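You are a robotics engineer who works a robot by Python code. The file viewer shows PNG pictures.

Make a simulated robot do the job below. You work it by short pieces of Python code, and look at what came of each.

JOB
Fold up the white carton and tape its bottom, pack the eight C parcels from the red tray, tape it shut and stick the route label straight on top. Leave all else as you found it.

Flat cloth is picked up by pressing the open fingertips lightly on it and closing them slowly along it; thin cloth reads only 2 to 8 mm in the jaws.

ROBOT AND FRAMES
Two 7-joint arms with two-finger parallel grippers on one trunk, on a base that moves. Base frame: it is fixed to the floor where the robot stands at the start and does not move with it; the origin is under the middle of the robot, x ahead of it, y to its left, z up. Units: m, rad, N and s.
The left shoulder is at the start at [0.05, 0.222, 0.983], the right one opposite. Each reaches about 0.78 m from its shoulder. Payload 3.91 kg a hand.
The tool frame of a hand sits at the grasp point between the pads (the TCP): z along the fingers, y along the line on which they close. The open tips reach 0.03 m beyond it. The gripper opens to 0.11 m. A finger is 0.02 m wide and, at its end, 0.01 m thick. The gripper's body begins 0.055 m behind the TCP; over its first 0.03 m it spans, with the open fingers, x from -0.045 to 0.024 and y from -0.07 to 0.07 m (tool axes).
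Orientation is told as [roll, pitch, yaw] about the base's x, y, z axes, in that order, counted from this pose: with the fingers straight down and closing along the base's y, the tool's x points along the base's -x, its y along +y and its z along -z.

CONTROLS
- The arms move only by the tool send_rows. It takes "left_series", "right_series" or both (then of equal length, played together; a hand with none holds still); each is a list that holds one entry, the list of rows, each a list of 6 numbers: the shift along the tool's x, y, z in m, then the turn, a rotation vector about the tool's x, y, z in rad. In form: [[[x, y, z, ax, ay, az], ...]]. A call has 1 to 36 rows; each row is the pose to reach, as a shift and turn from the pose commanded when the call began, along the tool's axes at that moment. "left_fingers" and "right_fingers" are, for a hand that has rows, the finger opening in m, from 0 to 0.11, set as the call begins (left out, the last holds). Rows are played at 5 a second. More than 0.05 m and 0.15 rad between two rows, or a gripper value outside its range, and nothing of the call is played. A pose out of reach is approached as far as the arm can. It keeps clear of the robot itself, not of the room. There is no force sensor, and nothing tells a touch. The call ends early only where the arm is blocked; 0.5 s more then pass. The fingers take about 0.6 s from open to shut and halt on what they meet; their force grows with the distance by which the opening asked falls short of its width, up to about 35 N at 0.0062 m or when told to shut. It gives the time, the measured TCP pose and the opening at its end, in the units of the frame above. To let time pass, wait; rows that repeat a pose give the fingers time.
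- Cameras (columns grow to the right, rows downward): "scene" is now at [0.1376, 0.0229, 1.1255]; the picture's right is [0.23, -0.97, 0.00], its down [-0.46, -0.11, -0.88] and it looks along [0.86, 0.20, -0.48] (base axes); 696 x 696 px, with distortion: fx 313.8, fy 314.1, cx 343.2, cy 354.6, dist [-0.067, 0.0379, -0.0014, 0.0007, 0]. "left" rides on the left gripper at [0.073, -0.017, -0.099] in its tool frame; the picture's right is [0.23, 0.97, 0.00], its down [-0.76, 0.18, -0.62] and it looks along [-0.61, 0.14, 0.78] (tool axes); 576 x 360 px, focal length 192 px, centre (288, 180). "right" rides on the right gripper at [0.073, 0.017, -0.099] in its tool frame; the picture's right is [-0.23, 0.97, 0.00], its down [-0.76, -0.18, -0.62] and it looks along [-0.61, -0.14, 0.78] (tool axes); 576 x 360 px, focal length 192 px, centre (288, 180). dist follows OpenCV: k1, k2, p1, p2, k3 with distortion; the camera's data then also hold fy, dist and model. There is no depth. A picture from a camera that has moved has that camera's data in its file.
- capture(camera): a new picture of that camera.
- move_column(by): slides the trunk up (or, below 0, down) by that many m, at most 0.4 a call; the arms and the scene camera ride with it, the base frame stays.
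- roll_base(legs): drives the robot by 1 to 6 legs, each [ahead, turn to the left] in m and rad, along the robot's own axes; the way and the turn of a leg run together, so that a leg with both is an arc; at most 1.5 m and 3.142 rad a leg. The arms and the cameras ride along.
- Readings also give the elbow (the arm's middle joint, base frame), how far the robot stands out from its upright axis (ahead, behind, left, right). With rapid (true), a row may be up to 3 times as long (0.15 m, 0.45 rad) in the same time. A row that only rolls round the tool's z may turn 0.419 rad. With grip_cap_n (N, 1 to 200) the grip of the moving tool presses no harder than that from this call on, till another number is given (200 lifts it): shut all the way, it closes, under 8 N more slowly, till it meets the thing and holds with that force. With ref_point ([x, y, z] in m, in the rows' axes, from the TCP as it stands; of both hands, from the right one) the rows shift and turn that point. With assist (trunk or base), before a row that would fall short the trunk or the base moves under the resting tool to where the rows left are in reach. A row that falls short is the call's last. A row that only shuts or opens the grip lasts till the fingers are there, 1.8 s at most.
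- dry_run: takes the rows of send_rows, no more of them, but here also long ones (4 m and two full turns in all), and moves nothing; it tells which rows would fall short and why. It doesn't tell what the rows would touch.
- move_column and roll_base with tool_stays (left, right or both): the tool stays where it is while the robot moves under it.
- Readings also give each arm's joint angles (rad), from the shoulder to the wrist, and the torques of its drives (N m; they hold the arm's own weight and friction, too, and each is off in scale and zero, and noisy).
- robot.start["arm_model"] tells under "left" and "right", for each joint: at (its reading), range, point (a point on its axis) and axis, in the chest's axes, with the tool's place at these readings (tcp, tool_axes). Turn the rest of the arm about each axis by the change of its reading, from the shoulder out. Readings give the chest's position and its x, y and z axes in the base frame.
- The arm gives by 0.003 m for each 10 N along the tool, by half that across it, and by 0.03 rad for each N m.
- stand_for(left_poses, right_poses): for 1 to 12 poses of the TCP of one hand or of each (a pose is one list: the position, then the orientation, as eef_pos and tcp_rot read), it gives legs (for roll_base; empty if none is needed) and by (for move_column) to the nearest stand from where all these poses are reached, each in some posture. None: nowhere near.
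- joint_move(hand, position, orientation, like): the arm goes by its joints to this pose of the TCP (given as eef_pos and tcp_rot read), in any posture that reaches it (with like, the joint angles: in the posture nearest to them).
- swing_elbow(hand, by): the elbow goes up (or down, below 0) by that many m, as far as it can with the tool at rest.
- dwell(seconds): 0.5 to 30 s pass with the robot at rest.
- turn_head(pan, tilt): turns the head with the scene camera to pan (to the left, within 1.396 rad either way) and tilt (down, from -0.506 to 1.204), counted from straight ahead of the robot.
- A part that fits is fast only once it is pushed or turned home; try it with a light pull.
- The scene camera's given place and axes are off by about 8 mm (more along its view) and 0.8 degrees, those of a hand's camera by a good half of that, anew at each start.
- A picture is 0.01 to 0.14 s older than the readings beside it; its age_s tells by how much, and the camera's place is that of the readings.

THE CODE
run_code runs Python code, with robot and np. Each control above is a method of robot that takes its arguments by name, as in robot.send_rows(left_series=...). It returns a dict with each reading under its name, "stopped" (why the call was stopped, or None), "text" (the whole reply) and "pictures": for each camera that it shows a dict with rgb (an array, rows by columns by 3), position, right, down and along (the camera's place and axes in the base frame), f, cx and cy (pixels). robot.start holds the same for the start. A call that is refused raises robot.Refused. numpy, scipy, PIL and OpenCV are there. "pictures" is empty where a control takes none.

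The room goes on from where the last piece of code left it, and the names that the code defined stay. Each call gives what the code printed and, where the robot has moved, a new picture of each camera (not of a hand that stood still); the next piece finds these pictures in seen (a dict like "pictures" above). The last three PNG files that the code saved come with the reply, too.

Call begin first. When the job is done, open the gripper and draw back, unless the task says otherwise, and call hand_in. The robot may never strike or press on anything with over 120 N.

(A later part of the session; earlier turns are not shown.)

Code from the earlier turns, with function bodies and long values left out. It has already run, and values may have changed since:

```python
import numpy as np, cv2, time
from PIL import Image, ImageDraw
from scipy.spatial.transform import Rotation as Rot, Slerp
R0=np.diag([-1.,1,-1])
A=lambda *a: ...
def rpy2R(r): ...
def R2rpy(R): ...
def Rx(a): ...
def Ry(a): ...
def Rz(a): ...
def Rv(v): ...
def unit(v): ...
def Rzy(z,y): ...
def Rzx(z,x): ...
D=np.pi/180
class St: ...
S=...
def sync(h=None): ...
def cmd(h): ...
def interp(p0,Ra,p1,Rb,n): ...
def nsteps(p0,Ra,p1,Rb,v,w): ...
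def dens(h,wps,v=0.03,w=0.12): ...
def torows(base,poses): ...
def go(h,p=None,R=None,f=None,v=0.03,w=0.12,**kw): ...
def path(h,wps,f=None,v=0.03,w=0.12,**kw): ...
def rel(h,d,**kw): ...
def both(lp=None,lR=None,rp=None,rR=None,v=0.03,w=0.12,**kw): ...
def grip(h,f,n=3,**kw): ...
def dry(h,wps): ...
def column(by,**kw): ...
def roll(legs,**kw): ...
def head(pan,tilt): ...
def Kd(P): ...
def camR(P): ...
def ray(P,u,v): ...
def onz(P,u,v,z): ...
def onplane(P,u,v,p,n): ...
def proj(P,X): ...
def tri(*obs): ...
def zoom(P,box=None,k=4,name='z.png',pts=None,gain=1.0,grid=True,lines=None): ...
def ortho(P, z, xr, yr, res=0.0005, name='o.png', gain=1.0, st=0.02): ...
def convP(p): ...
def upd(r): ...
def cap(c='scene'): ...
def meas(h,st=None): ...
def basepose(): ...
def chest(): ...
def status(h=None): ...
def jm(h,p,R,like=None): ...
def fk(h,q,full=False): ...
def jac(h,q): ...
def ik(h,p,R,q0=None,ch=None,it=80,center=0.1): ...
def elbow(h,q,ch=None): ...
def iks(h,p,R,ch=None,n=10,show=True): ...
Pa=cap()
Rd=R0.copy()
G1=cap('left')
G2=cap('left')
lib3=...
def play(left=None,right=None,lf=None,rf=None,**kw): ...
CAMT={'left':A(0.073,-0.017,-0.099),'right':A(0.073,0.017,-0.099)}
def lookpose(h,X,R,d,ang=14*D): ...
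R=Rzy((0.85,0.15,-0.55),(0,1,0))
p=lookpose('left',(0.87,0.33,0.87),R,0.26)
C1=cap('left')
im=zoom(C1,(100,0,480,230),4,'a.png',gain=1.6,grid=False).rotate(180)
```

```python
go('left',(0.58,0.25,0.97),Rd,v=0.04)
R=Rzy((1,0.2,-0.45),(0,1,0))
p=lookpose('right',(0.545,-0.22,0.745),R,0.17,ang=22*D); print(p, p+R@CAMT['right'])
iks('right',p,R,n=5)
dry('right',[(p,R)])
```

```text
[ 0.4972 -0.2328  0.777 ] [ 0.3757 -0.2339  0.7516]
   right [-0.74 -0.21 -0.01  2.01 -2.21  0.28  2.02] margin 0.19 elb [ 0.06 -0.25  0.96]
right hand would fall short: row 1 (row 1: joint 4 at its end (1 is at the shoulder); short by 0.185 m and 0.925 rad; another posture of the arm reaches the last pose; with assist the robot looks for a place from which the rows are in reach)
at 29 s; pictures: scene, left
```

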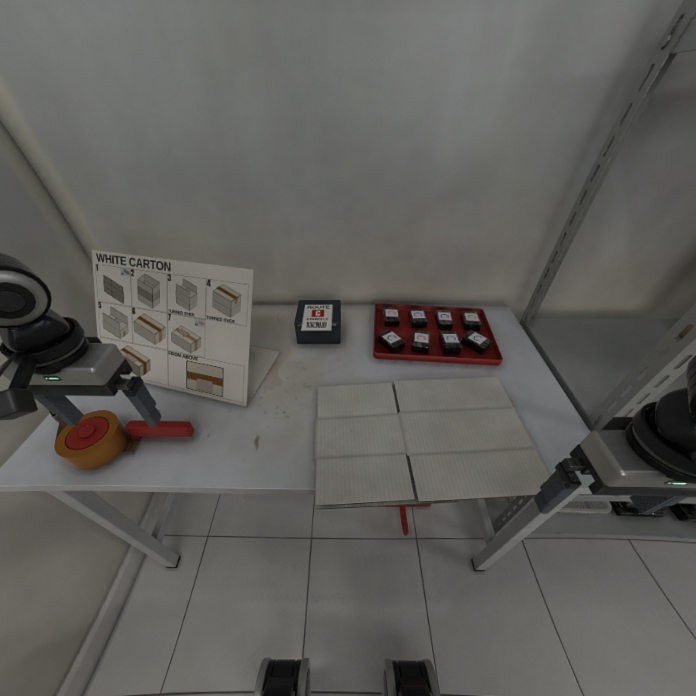

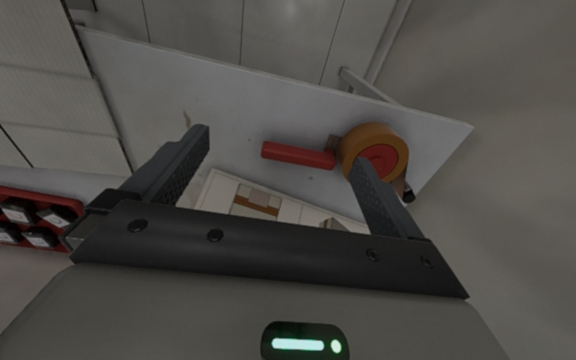

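```python
S.seq={'left':[],'right':[]}
LP=[((0.58,0.25,0.97),0,0,0),((0.66,0.18,0.93),-20,0,0),((0.70,0.08,0.90),-35,-15,0),((0.72,0.0,0.93),-10,-25,10),((0.66,-0.04,0.98),20,-15,0),((0.62,0.05,1.03),35,-25,-15),((0.68,0.12,0.95),10,-35,-10),((0.60,0.10,0.88),-15,-10,15),((0.56,0.0,0.92),-40,-10,0),((0.50,0.25,0.97),0,0,0)]
for p,yw,pt,rl in LP:
    R=Rz(yw*D)@Ry(pt*D)@Rx(rl*D)@Rd
    go('left',p,R,v=0.04); robot.dwell(seconds=0.5)
    S.seq['left'].append((cap('left'),cap('scene')))
RP=[((0.55,-0.33,0.97),0,0,0),((0.66,-0.30,0.93),20,0,0),((0.72,-0.22,0.90),35,-15,0),((0.76,-0.17,0.93),10,-30,-10),((0.68,-0.10,0.98),-10,-15,0),((0.64,-0.18,1.03),-20,-25,15),((0.74,-0.28,0.95),0,-35,10),((0.62,-0.25,0.88),15,-10,-15),((0.58,-0.14,0.92),40,-10,0),((0.50,-0.35,0.97),0,0,0)]
for p,yw,pt,rl in RP:
    R=Rz(yw*D)@Ry(pt*D)@Rx(rl*D)@Rd
    go('right',p,R,v=0.04); robot.dwell(seconds=0.5)
    S.seq['right'].append((cap('right'),cap('scene')))
status()
for h in S.seq:
    ims=[a['rgb'] for a,b in S.seq[h][:9]]
    Image.fromarray(np.clip(np.vstack([np.hstack(ims[i:i+3]) for i in (0,3,6)])*1.5,0,255).astype('uint8')).save(h+'.png')
```

```text
left p [0.497  0.2494 0.9712] z [ 0. -0. -1.] y [ 0.  1. -0.] w 0.11 err mm [-3.  -0.6  1.2] deg [-0.1 -0.1 -0.1] 
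   q [1.461, 1.517, -1.573, 2.267, 1.494, -1.487, 0.749] elb [0.272 0.43  1.19 ] tq [5.6, 0.01, 5.76, 0.76, 0.1, -0.01, 0.08]
right p [ 0.4954 -0.3502  0.9684] z [ 0.  0. -1.] y [0. 1. 0.] w 0.11 err mm [-4.6 -0.2 -1.6] deg [ 0.2 -0.1 -0.2] 
   q [1.454, 1.299, -1.581, 2.351, -1.681, 1.503, -2.079] elb [ 0.339 -0.591  1.179] tq [9.64, 0.64, 3.0, 0.08, -0.08, 0.21, 0.11]
t 63.9 base [ 0.1839 -0.0866 -0.002 ] chest z 1.1902
at 64 s; pictures: scene, right, left, left.png, right.png
```

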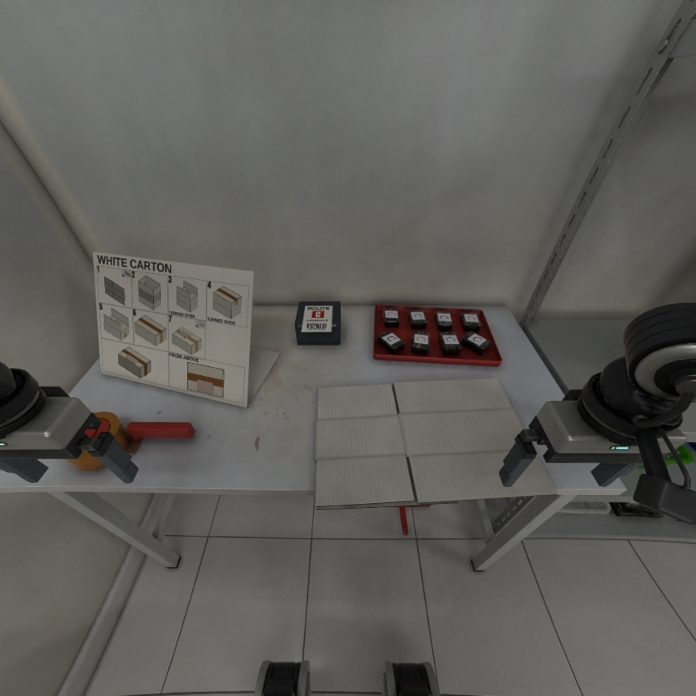

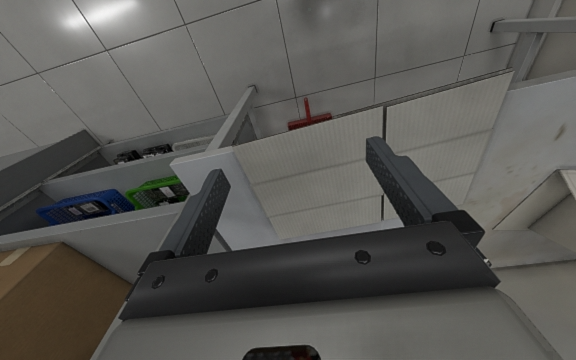

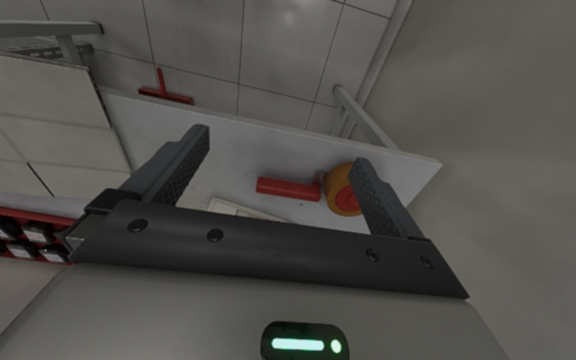

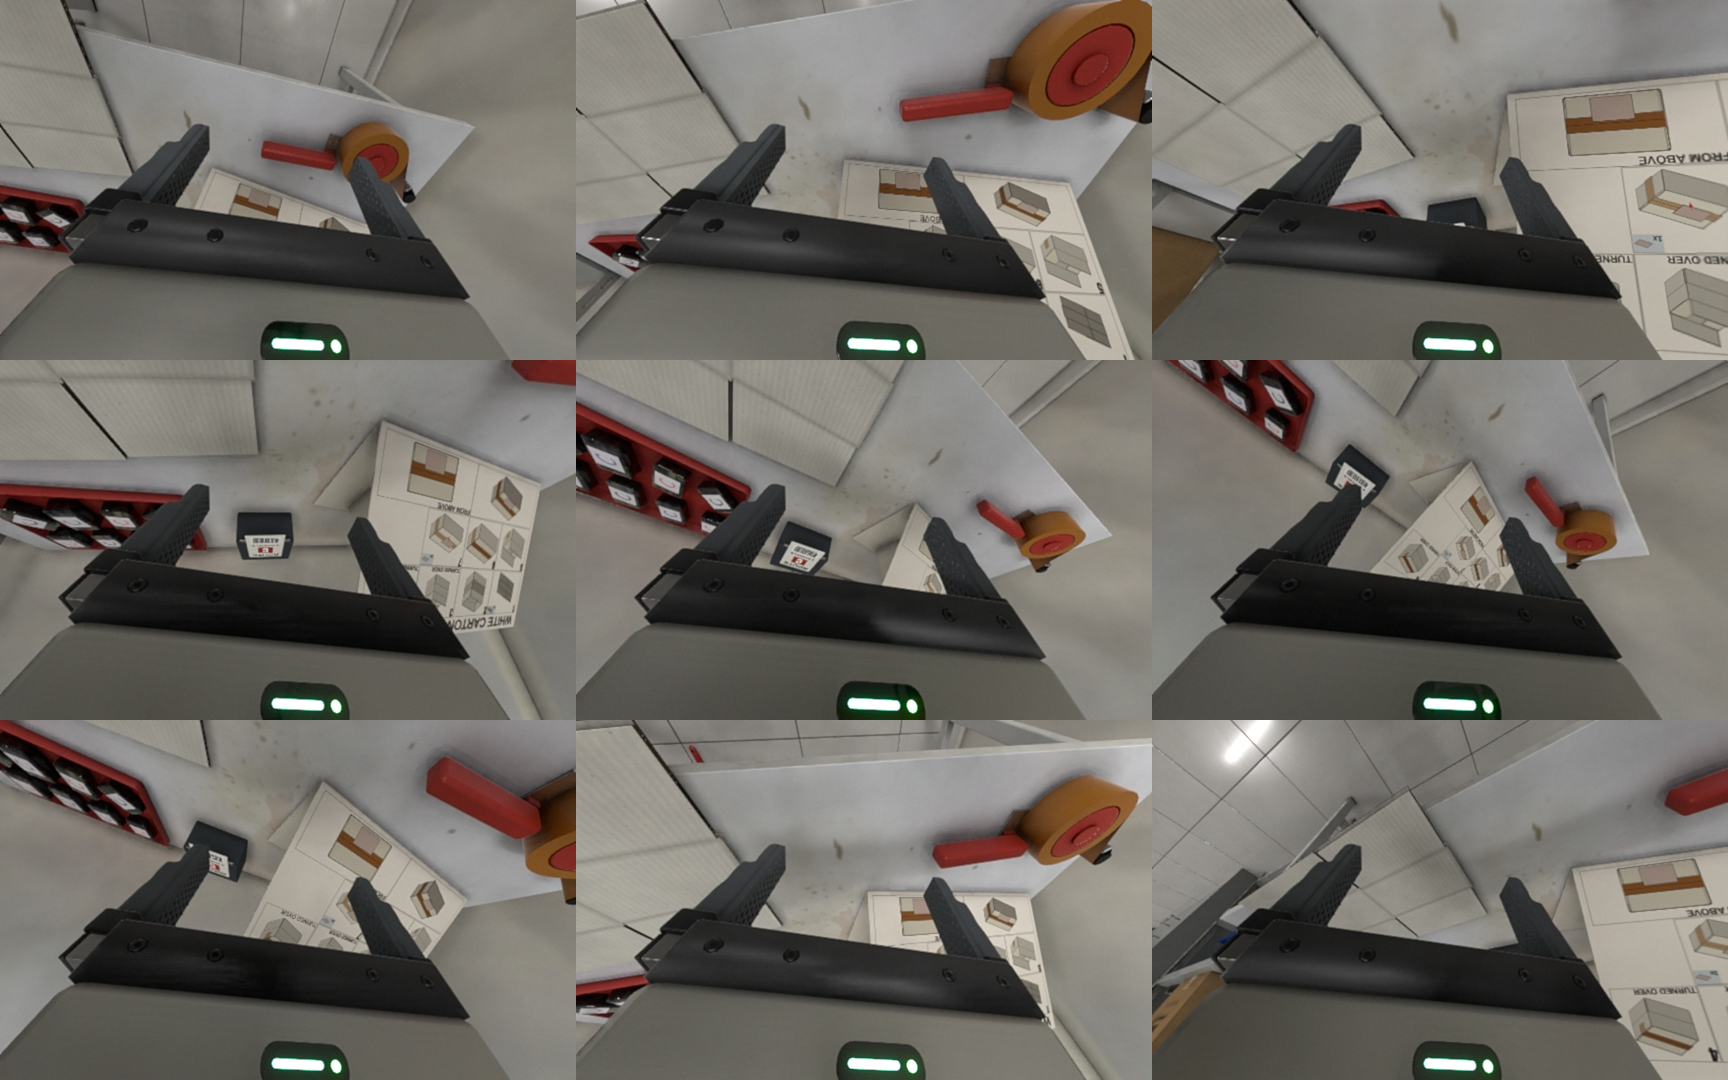

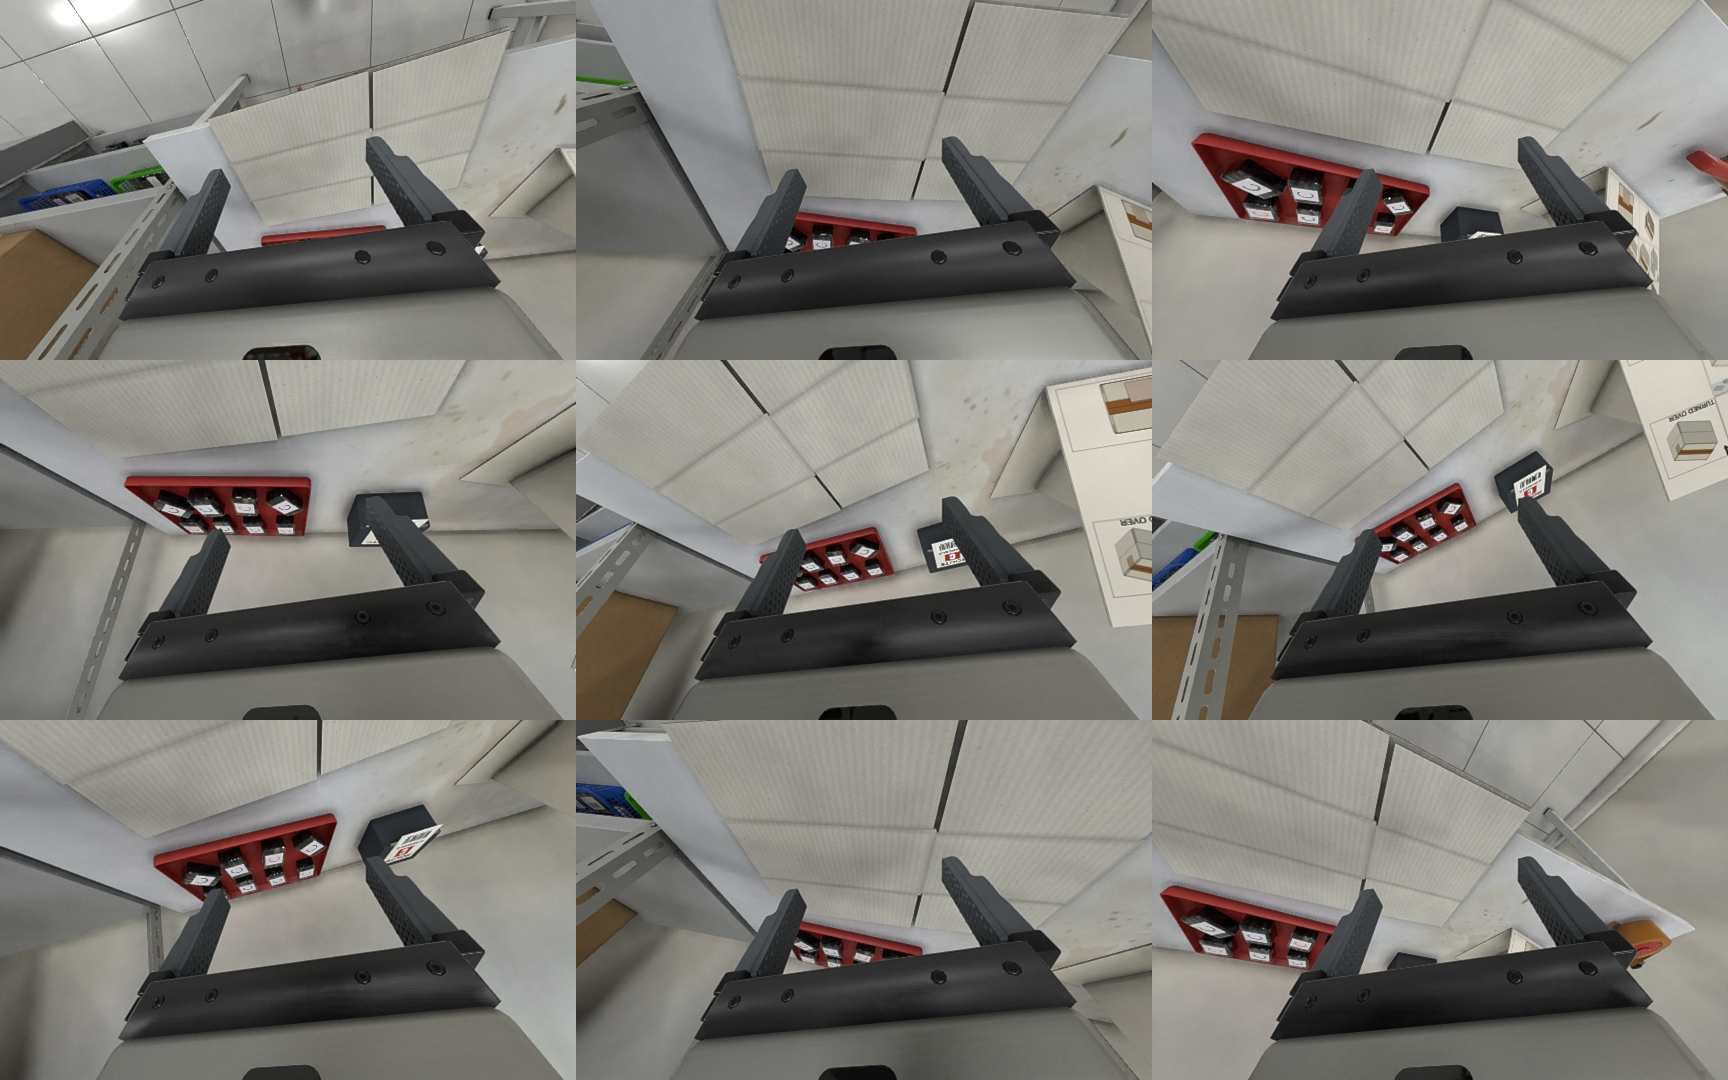

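```python
from scipy.optimize import least_squares
def gmask(h):
    m=np.ones((360,576),'uint8')*255
    if h=='left': poly=[(0,345),(60,250),(55,235),(85,200),(120,175),(190,120),(215,120),(215,160),(185,200),(360,218),(343,170),(355,152),(372,155),(400,190),(425,230),(440,238),(475,295),(520,360),(0,360)]
    else: poly=[(90,360),(115,310),(140,255),(165,230),(207,165),(228,165),(236,185),(218,245),(395,222),(362,160),(364,133),(385,133),(415,155),(455,205),(490,225),(515,280),(576,355),(576,360)]
    cv2.fillPoly(m,[np.array(poly)],0); return m
GM={h:gmask(h) for h in('left','right')}
def patch(P,X,e1,e2,half,res=0.0007):
    g=np.arange(-half,half+1)*res; a,b=np.meshgrid(g,g)
    W=X+a[...,None]*e1+b[...,None]*e2
    if ((W.reshape(-1,3)-P['position'])@P['along']).min()<0.05: return None
    uv=proj(P,W.reshape(-1,3)).reshape(*a.shape,2).astype('float32')
    H,Wd=P['rgb'].shape[:2]
    m=GM.get(P['cam'],np.full((H,Wd),255,'uint8'))
    return cv2.remap(cv2.cvtColor(P['rgb'],cv2.COLOR_RGB2GRAY).astype('float32'),uv[...,0],uv[...,1],cv2.INTER_CUBIC), cv2.remap(m,uv[...,0],uv[...,1],cv2.INTER_NEAREST)
ex,ey,ez=np.eye(3)
LM=[(0.661,0.092,0.74),(0.736,0.332,0.74),(0.733,0.045,0.74),(0.872,0.013,0.74),(0.810,-0.026,0.745),(0.815,-0.203,0.752),(0.73,-0.207,0.752),(0.63,-0.211,0.752),(0.54,-0.215,0.752),(0.84,-0.465,0.745),(0.623,-0.03,0.745),(0.563,0.578,0.74),(0.81,0.0,0.74),(0.675,0.196,0.74)]
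pics=[Pa,G1,G2]+[a for h in S.seq for a,b in S.seq[h]]
def match(LM,pics,ref,sr=22):
    obs=[]
    for j,X in enumerate(LM):
        X=np.array(X); T=patch(ref,X,ex,ey,24)[0]
        for i,P in enumerate(pics):
            q=patch(P,X,ex,ey,24+sr)
            if q is None: continue
            c=cv2.matchTemplate(q[0],T,cv2.TM_CCOEFF_NORMED); v,u=np.unravel_index(c.argmax(),c.shape)
            if c.max()<0.72 or min(u,v)==0 or max(u,v)==2*sr or q[1][v:v+49,u:u+49].min()==0: continue
            du=0.5*(c[v,u-1]-c[v,u+1])/(c[v,u-1]-2*c[v,u]+c[v,u+1]); dv=0.5*(c[v-1,u]-c[v+1,u])/(c[v-1,u]-2*c[v,u]+c[v+1,u])
            obs.append((i,j,proj(P,X+0.0007*((u+du-sr)*ex+(v+dv-sr)*ey))[0]))
    return obs
obs=match(LM,pics,Pa)
print(len(obs),np.bincount([o[0] for o in obs]),np.bincount([o[1] for o in obs]))
led=[]
for h in S.seq:
    for a,b in S.seq[h]:
        p,R=meas(h,b['st']); u,v=proj(b,p+R@A(0.026,0,-0.1))[0]
        im=b['rgb'].astype(int); g=(im[...,1]>170)&(im[...,1]-im[...,0]>8)
        yy,xx=np.nonzero(g); k=(xx-u)**2+(yy-v)**2<25**2
        if k.sum()>4: led.append((h,b,A(xx[k].mean(),yy[k].mean()))); print(h,k.sum(),np.round([u,v]),np.round(led[-1][2],1))
```

```text
58 [13  0  1  3  5  4  5  8  2  2  4  5  2  1  1  0  0  1  0  0  1] [7 6 6 1 5 3 4 3 2 1 8 0 4 8]
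left 9 [316. 330.] [320.4 342.4]
right 10 [582. 383.] [574.3 398. ]
right 9 [346. 326.] [349.8 337.9]
right 22 [637. 436.] [622.  447.5]
at 64 s; pictures: none, as the robot has not moved
```

```python
tiles=[];led=[]
for h in S.seq:
    row=[]
    for a,b in S.seq[h]:
        p,R=meas(h,b['st']); u,v=proj(b,p+R@A(0.026,0,-0.088))[0]
        im=b['rgb'].astype(float); g=np.clip(im[...,1]-150,0,None)*(im[...,1]-im[...,0]>3)*(cv2.erode(b['rgb'][...,0],np.ones((7,7)))<45)
        yy,xx=np.nonzero(g); k=(xx-u)**2+(yy-v)**2<18**2
        c=np.array(Image.fromarray(b['rgb']).crop((int(u)-25,int(v)-25,int(u)+25,int(v)+25)).resize((150,150),Image.BICUBIC))
        if k.sum()>3:
            w=g[yy[k],xx[k]]; uv=A(xx[k]@w,yy[k]@w)/w.sum(); led.append((h,b,uv)); cv2.circle(c,tuple(((uv-[int(u)-25,int(v)-25]+.5)*3).astype(int).tolist()),2,(255,0,0))
        row.append(c)
    tiles.append(np.hstack(row))
Image.fromarray(np.vstack(tiles)).save('a.png')
# patches
rows=[]
for j in [0,4,5,6,7,8,9,10]:
    row=[]
    for P in pics:
        q=patch(P,np.array(LM[j]),-ey,-ex,35,0.001)
        row.append(np.zeros((71,71)) if q is None else np.clip(q[0]*1.5,0,255))
    rows.append(np.hstack(row))
Image.fromarray(np.vstack(rows).astype('uint8')).save('b.png')
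```

```text
at 64 s; pictures: a.png, b.png
```

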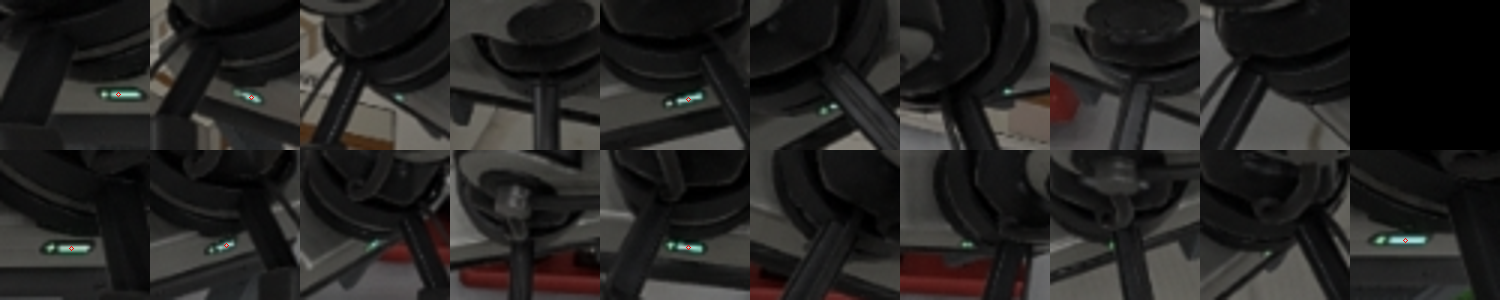

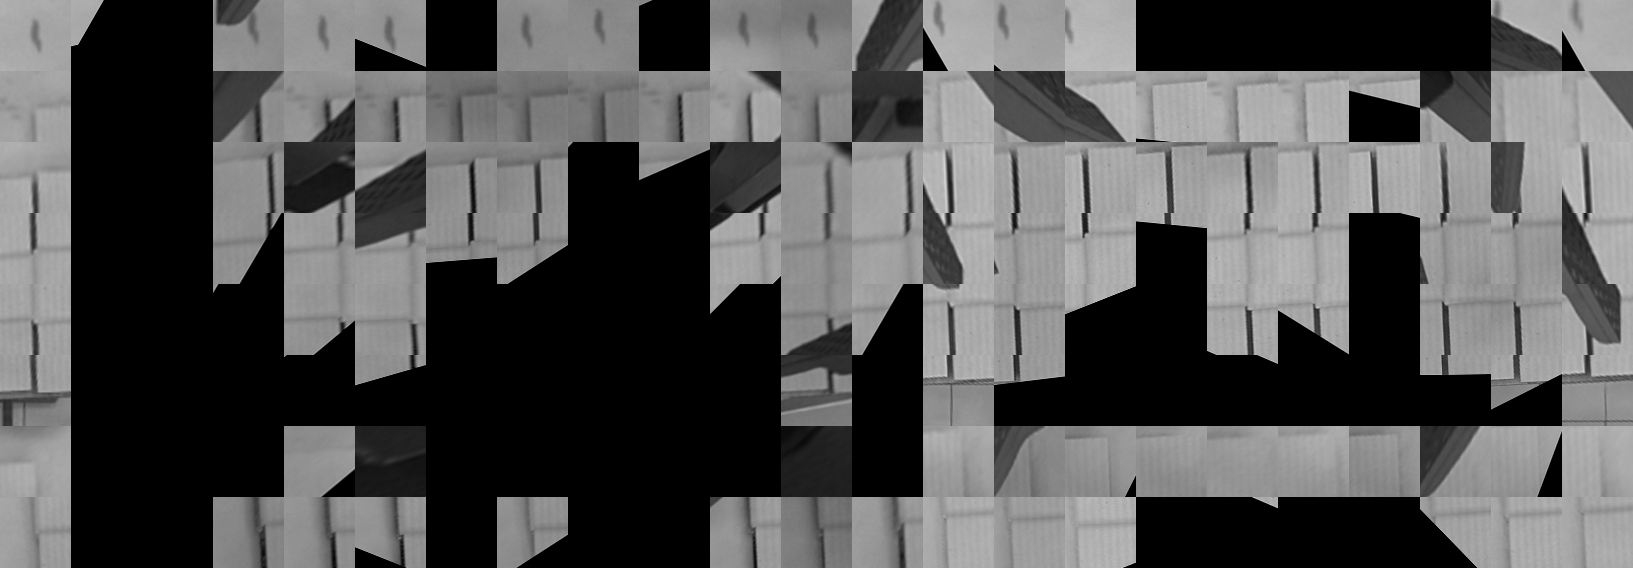

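```python
CAMS=['scene','left','right']
def corr(P,x):
    c=x[6*CAMS.index(P['cam']):][:6]; R=camR(P); Q=dict(P)
    Q['position']=P['position']+R@c[:3]; R=R@Rv(c[3:]); Q['right'],Q['down'],Q['along']=R.T
    return Q
ledok=[l for i,l in enumerate(led)]
def BA(obs,pics,LM0,x0):
    n=len(LM0)
    def res(z):
        x=z[:18]; L=z[18:21]; X=z[21:].reshape(n,3); Q=[corr(P,x) for P in pics]
        r=[proj(Q[i],X[j])[0]-uv for i,j,uv in obs]
        for h,b,uv in ledok:
            p,R=meas(h,b['st']); r.append(proj(corr(b,x),p+R@L)[0]-uv)
        sg=np.r_[[.005]*3,[.008]*3,[.003]*3,[.005]*3,[.003]*3,[.005]*3]
        return np.r_[np.concatenate(r),0.5*x/sg,(X-LM0).ravel()/0.05,(L-A(0.026,0,-0.083))/0.01]
    s=least_squares(res,np.r_[x0,0.026,0,-0.083,LM0.ravel()],loss='soft_l1',f_scale=0.7,x_scale=0.01)
    r=s.fun[:2*(len(obs)+len(ledok))].reshape(-1,2); e=np.linalg.norm(r,axis=1)
    print('n',len(obs),'med',np.median(e),'p90',np.percentile(e,90),'led',e[len(obs):],s.x[18:21])
    return s.x[:18],s.x[21:].reshape(n,3),e[:len(obs)]
x=np.zeros(18); LMa=np.array([LM[j] for j in (0,1,2,3,4,5,6,7,8,9,10,12,13)])
# start heights a bit higher, along the head camera's rays
LMa=np.array([onz(Pa,*proj(Pa,X)[0],X[2]+0.008) for X in LMa])
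for it,sr in enumerate((34,14,8)):
    Q=[corr(P,x) for P in pics]
    obs=match(LMa,Q,Q[0],sr)
    x,LMa,e=BA(obs,pics,LMa,x)
    print(x.reshape(3,6)*1000); 
print(LMa,np.bincount([o[1] for o in obs]),np.bincount([o[0] for o in obs]))
```

```text
n 91 med 0.4340368933770591 p90 0.9406986746193838 led [0.3415 0.949  0.1521 1.3826 0.573  0.3739 2.1113] [ 0.0254 -0.0013 -0.0884]
[[ -2.0113  -6.5961 -10.7182   5.2326  -3.18    -1.0988]
 [  2.161    0.3259  -0.2854  -1.2025   5.1342   4.1219]
 [ -3.2655  -5.2375  -3.6552  11.9331   2.8208   1.222 ]]
n 120 med 0.46751354180037274 p90 1.0524706261739993 led [0.533  0.7607 0.0603 1.1821 0.5122 0.3139 2.4396] [ 0.0253 -0.0016 -0.0875]
[[-1.2309 -6.3089 -9.8294  4.786  -4.2088 -0.5961]
 [ 1.6237 -0.2212 -0.2558 -1.6694  6.4626  4.4035]
 [-3.2168 -6.9367 -3.8805  7.403   1.136   2.3665]]
n 121 med 0.46604743125807063 p90 0.9958877248175716 led [0.4632 0.9149 0.0653 1.2926 0.5419 0.3198 2.2226] [ 0.0253 -0.0013 -0.0881]
[[ -1.7957  -6.9818 -10.341    4.0024  -3.6262  -0.7617]
 [  1.9037  -0.2943  -0.2322  -1.8219   6.5606   4.3296]
 [ -3.2734  -6.6125  -3.6984   8.5144   1.7968   2.4197]]
[[ 0.6636  0.0984  0.7507]
 [ 0.7367  0.3409  0.7509]
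 [ 0.7343  0.0502  0.7505]
 [ 0.8761  0.0174  0.7499]
 [ 0.8109 -0.022   0.7577]
 [ 0.8164 -0.1996  0.7627]
 [ 0.7319 -0.2046  0.7633]
 [ 0.6333 -0.2093  0.7649]
 [ 0.5415 -0.2126  0.763 ]
 [ 0.8327 -0.4547  0.7634]
 [ 0.6212 -0.0272  0.7565]
 [ 0.8113  0.0057  0.7508]
 [ 0.6764  0.2048  0.7512]] [ 9  8 13  8 11 13 11  7  3  5 13 10 10] [13  0  1  4  6  5  6  8  5  4  5  5  4  6  6  9  4  6  6  3  4  7  4]
at 64 s; pictures: none, as the robot has not moved
```

```python
S.x=x.copy()
lib4=r'''
CAMS=['scene','left','right']; ZT=0.7505
ex,ey,ez=np.eye(3); Rd=R0.copy()
def corr(P,x):
    c=x[6*CAMS.index(P['cam']):][:6]; R=camR(P); Q=dict(P)
    Q['position']=P['position']+R@c[:3]; R=R@Rv(c[3:]); Q['right'],Q['down'],Q['along']=R.T
    return Q
def upd(r):
    if 'left_eef_pos' in r: S.last=r
    for c,p in list(r.get('pictures',{}).items()):
        q=convP(p); q['cam']=c; q['st']={k:v for k,v in S.last.items() if k not in('pictures','text')}; S.pics[c]=corr(q,S.x)
    if r.get('stopped'): print('STOPPED:',r['stopped'])
    return r
def tips(h,st=None):
    st=st or S.last; p,R=meas(h,st); w=st[h+'_width']/2
    return np.array([p+R@A(a,s*(w+b),0.03) for s in(-1,1) for a,b in((-.01,0),(.01,0),(.01,.01),(-.01,.01))])
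'''
open('lib4.py','w').write(lib4+'\n#'+repr(list(S.x))); exec(lib4)
S.Pstart=corr(Pa,S.x)
a=cap('left'); b=cap('right'); c=cap()
i1=zoom(a,(170,100,400,200),6,'t.png',pts=tips('left'),gain=2); i2=zoom(b,(170,110,400,210),6,'t.png',pts=tips('right'),gain=2)
Image.fromarray(np.vstack([np.array(i1),np.array(i2)])).save('a.png')
zoom(c,(480,400,680,520),6,'b.png',pts=tips('right'),gain=1.6)
ortho(S.Pstart,ZT,(0.5,1.2),(-0.68,0.62),res=0.0008,st=0.1,gain=1.4,name='c.png')
```

```text
at 64 s; pictures: a.png, b.png, c.png
```

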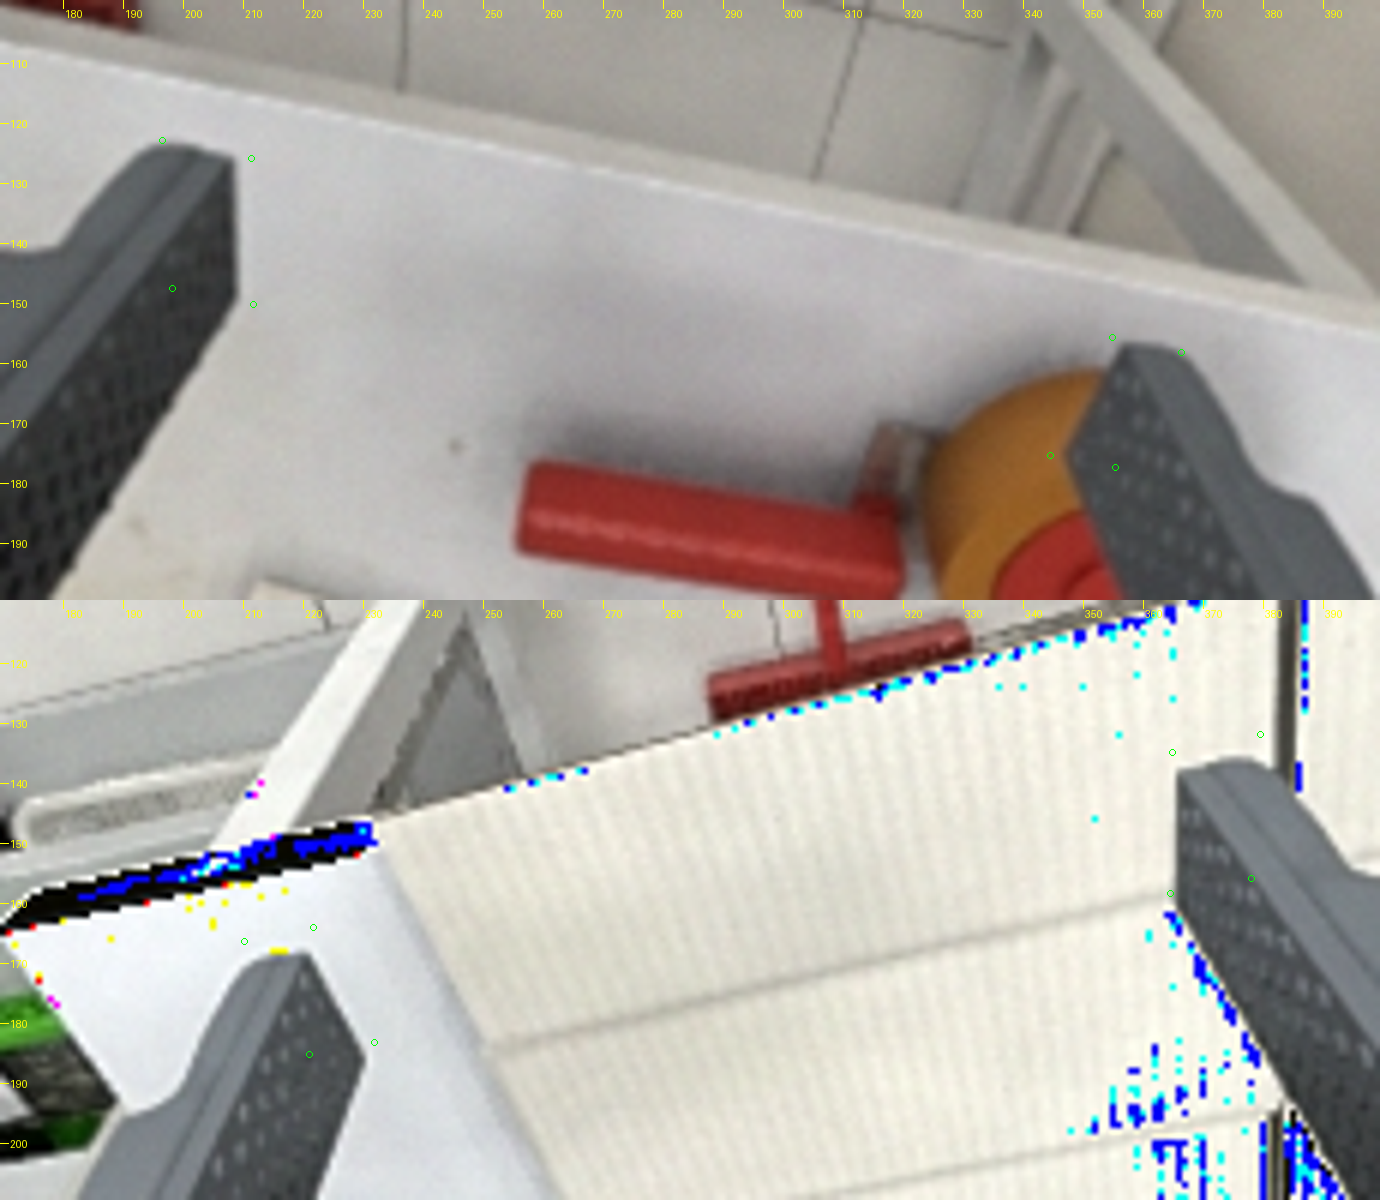

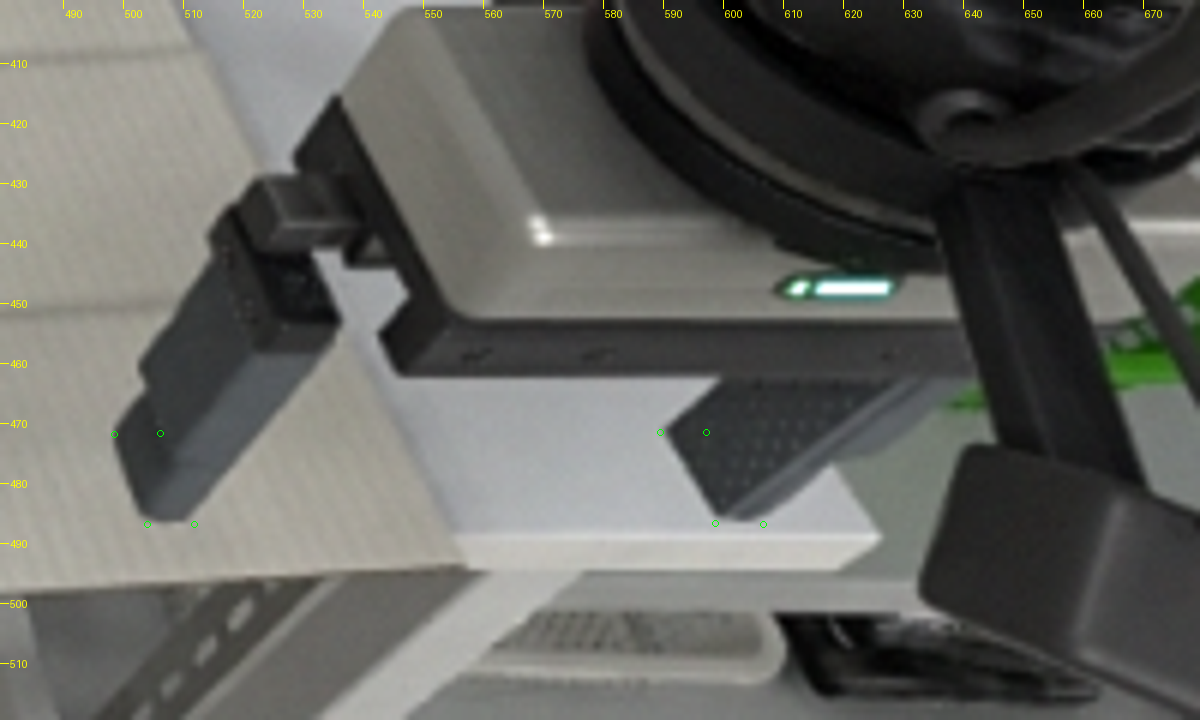

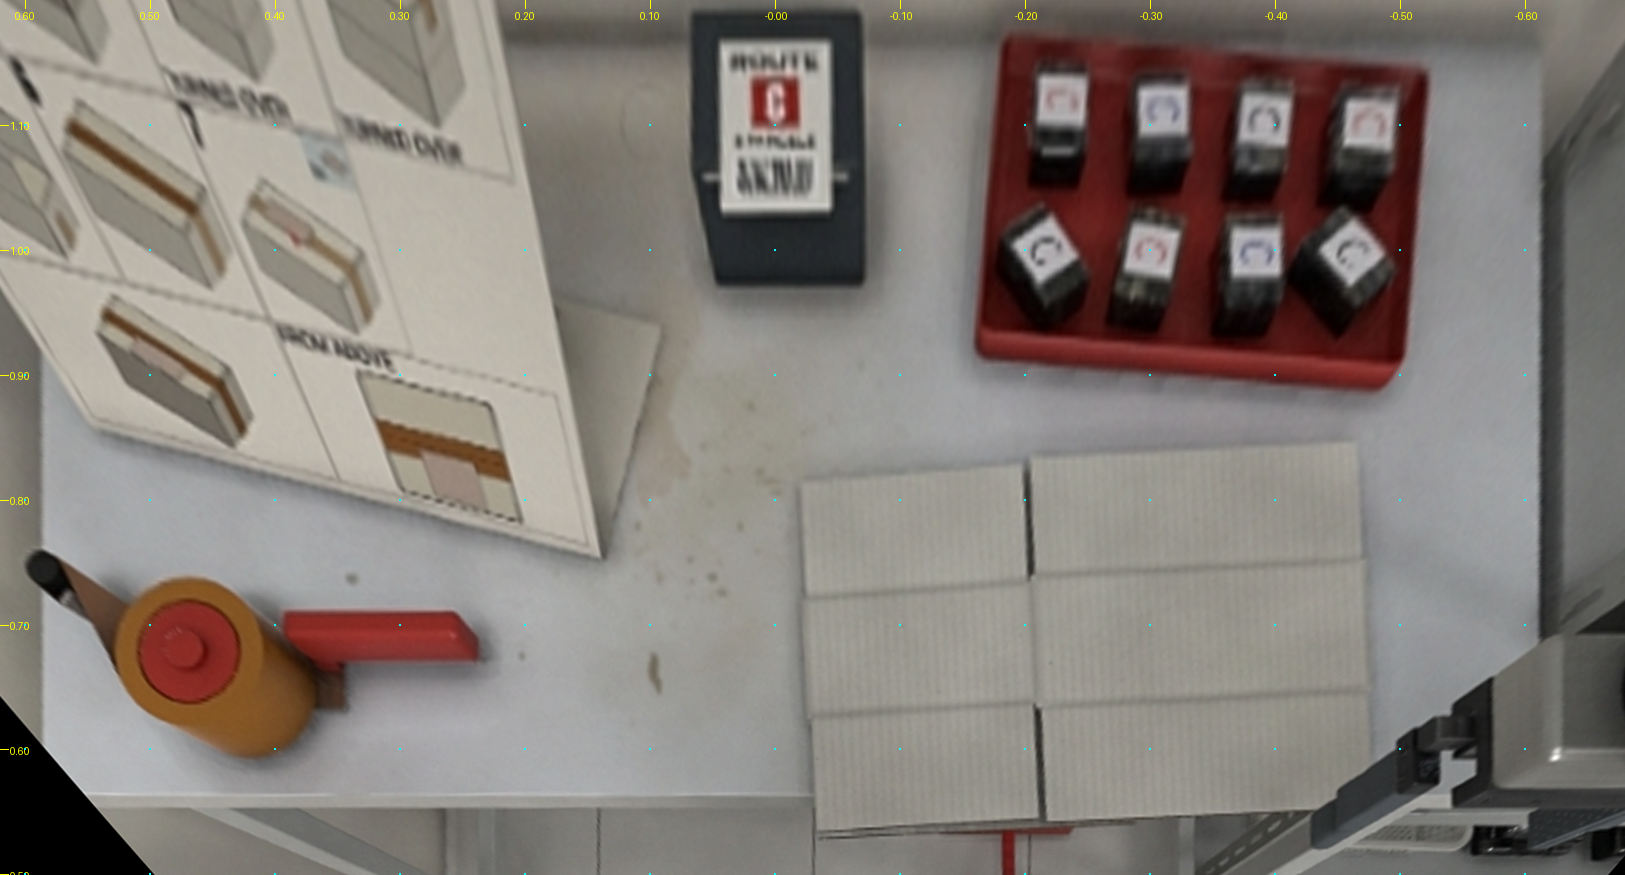

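```python
tipobs=[('left',(0.01,-1),(208.3,126)),('left',(-0.01,-1),(209,149)),('left',(0.01,1),(356.5,157)),('left',(-0.01,1),(347.5,175)),('right',(0.01,1),(365.5,138.5)),('right',(-0.01,1),(365.5,160)),('right',(0.01,-1),(220,168.5)),('right',(-0.01,-1),(230,186))]
def res(z):
    x=z[:18]; L=z[18:21]; tp=z[21:24]; X=z[24:].reshape(-1,3); Q=[corr(P,x) for P in pics]
    r=[proj(Q[i],X[j])[0]-uv for i,j,uv in obs]
    for h,b,uv in ledok:
        p,R=meas(h,b['st']); r.append(proj(corr(b,x),p+R@L)[0]-uv)
    for h,(a,s),uv in tipobs:
        P=S.seq[h][0][0]; p,R=meas(h,P['st']); r.append(2*(proj(corr(P,x),p+R@A(np.sign(a)*tp[0],s*tp[1],tp[2]))[0]-uv))
    sg=np.r_[[.005]*3,[.008]*3,[.003]*3,[.005]*3,[.003]*3,[.005]*3]
    return np.r_[np.concatenate(r),0.5*x/sg,(X-LMa).ravel()/0.05,(L-A(0.026,0,-0.088))/0.01,(tp-A(.01,.055,.03))/0.001]
s=least_squares(res,np.r_[S.x,0.026,0,-0.088,.01,.055,.03,LMa.ravel()],loss='soft_l1',f_scale=0.7,x_scale=0.01)
print(s.x[:18].reshape(3,6)*1000,s.x[18:24]); print(s.x[24:].reshape(-1,3)); print(np.median(np.abs(s.fun[:2*len(obs)])))
S.x=s.x[:18].copy(); S.Pstart=corr(Pa,S.x)
roll([[0,0.65],[-0.155,0],[0,-0.648]]); column(-0.1); head(0,0.6); status()
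```

```text
[[-3.0524 -6.1341 -9.7932  4.1933 -3.6289 -0.6899]
 [ 2.5205 -2.1528 -0.5117 -5.8535  7.4649  5.0421]
 [ 0.6568 -7.0633 -4.3263  8.6216 -3.4315  0.2173]] [ 0.0255  0.     -0.0873  0.0093  0.0563  0.0289]
[[ 0.6631  0.0993  0.7501]
 [ 0.7363  0.3418  0.7501]
 [ 0.7339  0.0514  0.7496]
 [ 0.8754  0.0185  0.7499]
 [ 0.8099 -0.0207  0.7582]
 [ 0.8153 -0.1977  0.7631]
 [ 0.731  -0.2025  0.7636]
 [ 0.633  -0.2074  0.7642]
 [ 0.541  -0.2109  0.7638]
 [ 0.8279 -0.4506  0.7677]
 [ 0.6207 -0.0261  0.7562]
 [ 0.8108  0.007   0.7505]
 [ 0.676   0.2056  0.7506]]
0.32278307666284434
left p [0.3637 0.1601 0.872 ] z [ 0. -0. -1.] y [-0.02  1.   -0.  ] w 0.11 err mm [ 0.1 -0.  -0.5] deg [0. 0. 0.] 
   q [1.491, 1.517, -1.602, 2.265, 1.496, -1.487, 0.747] elb [0.137 0.334 1.085] tq [5.36, -0.19, 5.73, 0.68, 0.18, -0.01, 0.06]
right p [ 0.3806 -0.438   0.8681] z [-0. -0. -1.] y [-0.03  1.   -0.  ] w 0.11 err mm [ 0.   0.1 -0.5] deg [0. 0. 0.] 
   q [1.459, 1.293, -1.588, 2.347, -1.679, 1.506, -2.08] elb [ 0.231 -0.682  1.076] tq [9.3, 0.74, 3.15, 0.29, -0.04, 0.1, 0.05]
t 72.2 base [ 0.0672 -0.186   0.029 ] chest z 1.0911
at 72 s; pictures: scene, right, left
```

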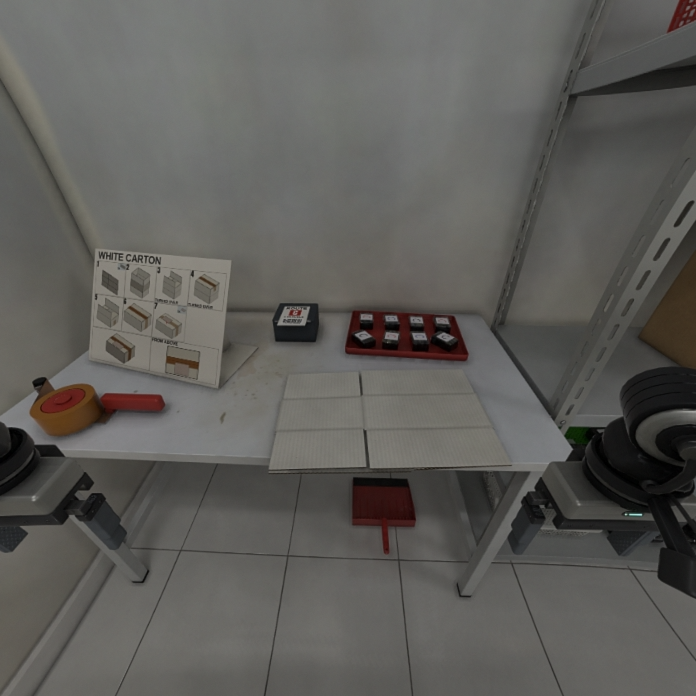

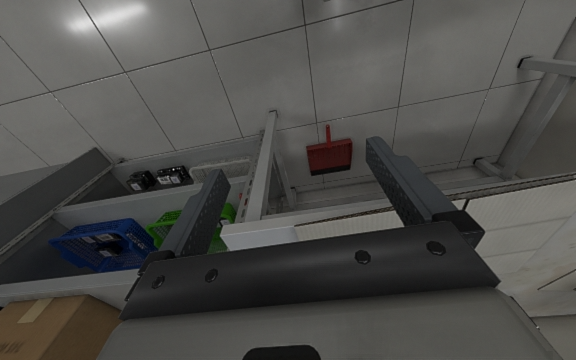

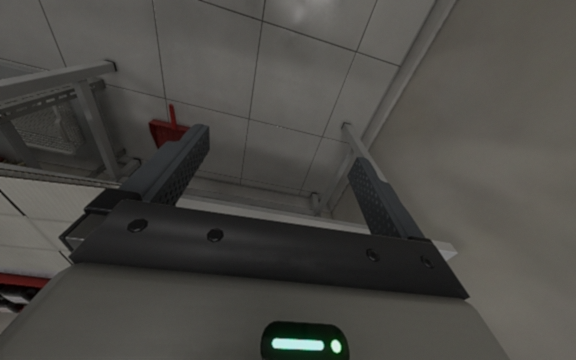

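```python
LMf=s.x[24:].reshape(-1,3)
P=cap(); zoom(P,(180,350,530,490),4.5,'a.png',pts=LMf,gain=1.5)
for h,y in(('right',-0.28),('left',-0.14)):
    for yv in ((0,0,1),(0,0,-1),(0,1,0),(0,-1,0)):
        print(h,yv); iks(h,(0.52,y,0.765),Rzy((1,0,0),yv),n=6)
```

```text
right (0, 0, 1)
   right no ik
right (0, 0, -1)
   right no ik
right (0, 1, 0)
   right [-0.16  0.15 -0.55  1.75 -1.59 -0.6   1.64] margin 0.55 elb [ 0.09 -0.44  0.8 ]
right (0, -1, 0)
   right [ 0.24  0.49 -1.14  1.75  1.91  1.12  1.75] margin 0.77 elb [ 0.2  -0.53  0.83]
left (0, 0, 1)
   left [ 0.49  0.35 -1.45  1.62 -1.09 -1.3   0.21] margin 0.71 elb [0.24 0.13 0.84]
left (0, 0, -1)
   left [-0.23 -0.22 -0.4   1.62 -2.07 -0.36 -2.92] margin 0.08 elb [ 0.06 -0.04  0.81]
left (0, 1, 0)
   left [ 0.41  0.34 -1.35  1.62 -1.15 -1.23  1.75] margin 0.74 elb [0.23 0.12 0.83]
   left [-0.03  0.09 -0.76  1.62 -1.56 -0.73  1.61] margin 0.49 elb [0.12 0.05 0.79]
left (0, -1, 0)
   left [ 0.25  0.29 -1.15  1.62  1.87  1.08  1.68] margin 0.69 elb [0.19 0.11 0.81]
at 72 s; pictures: a.png
```

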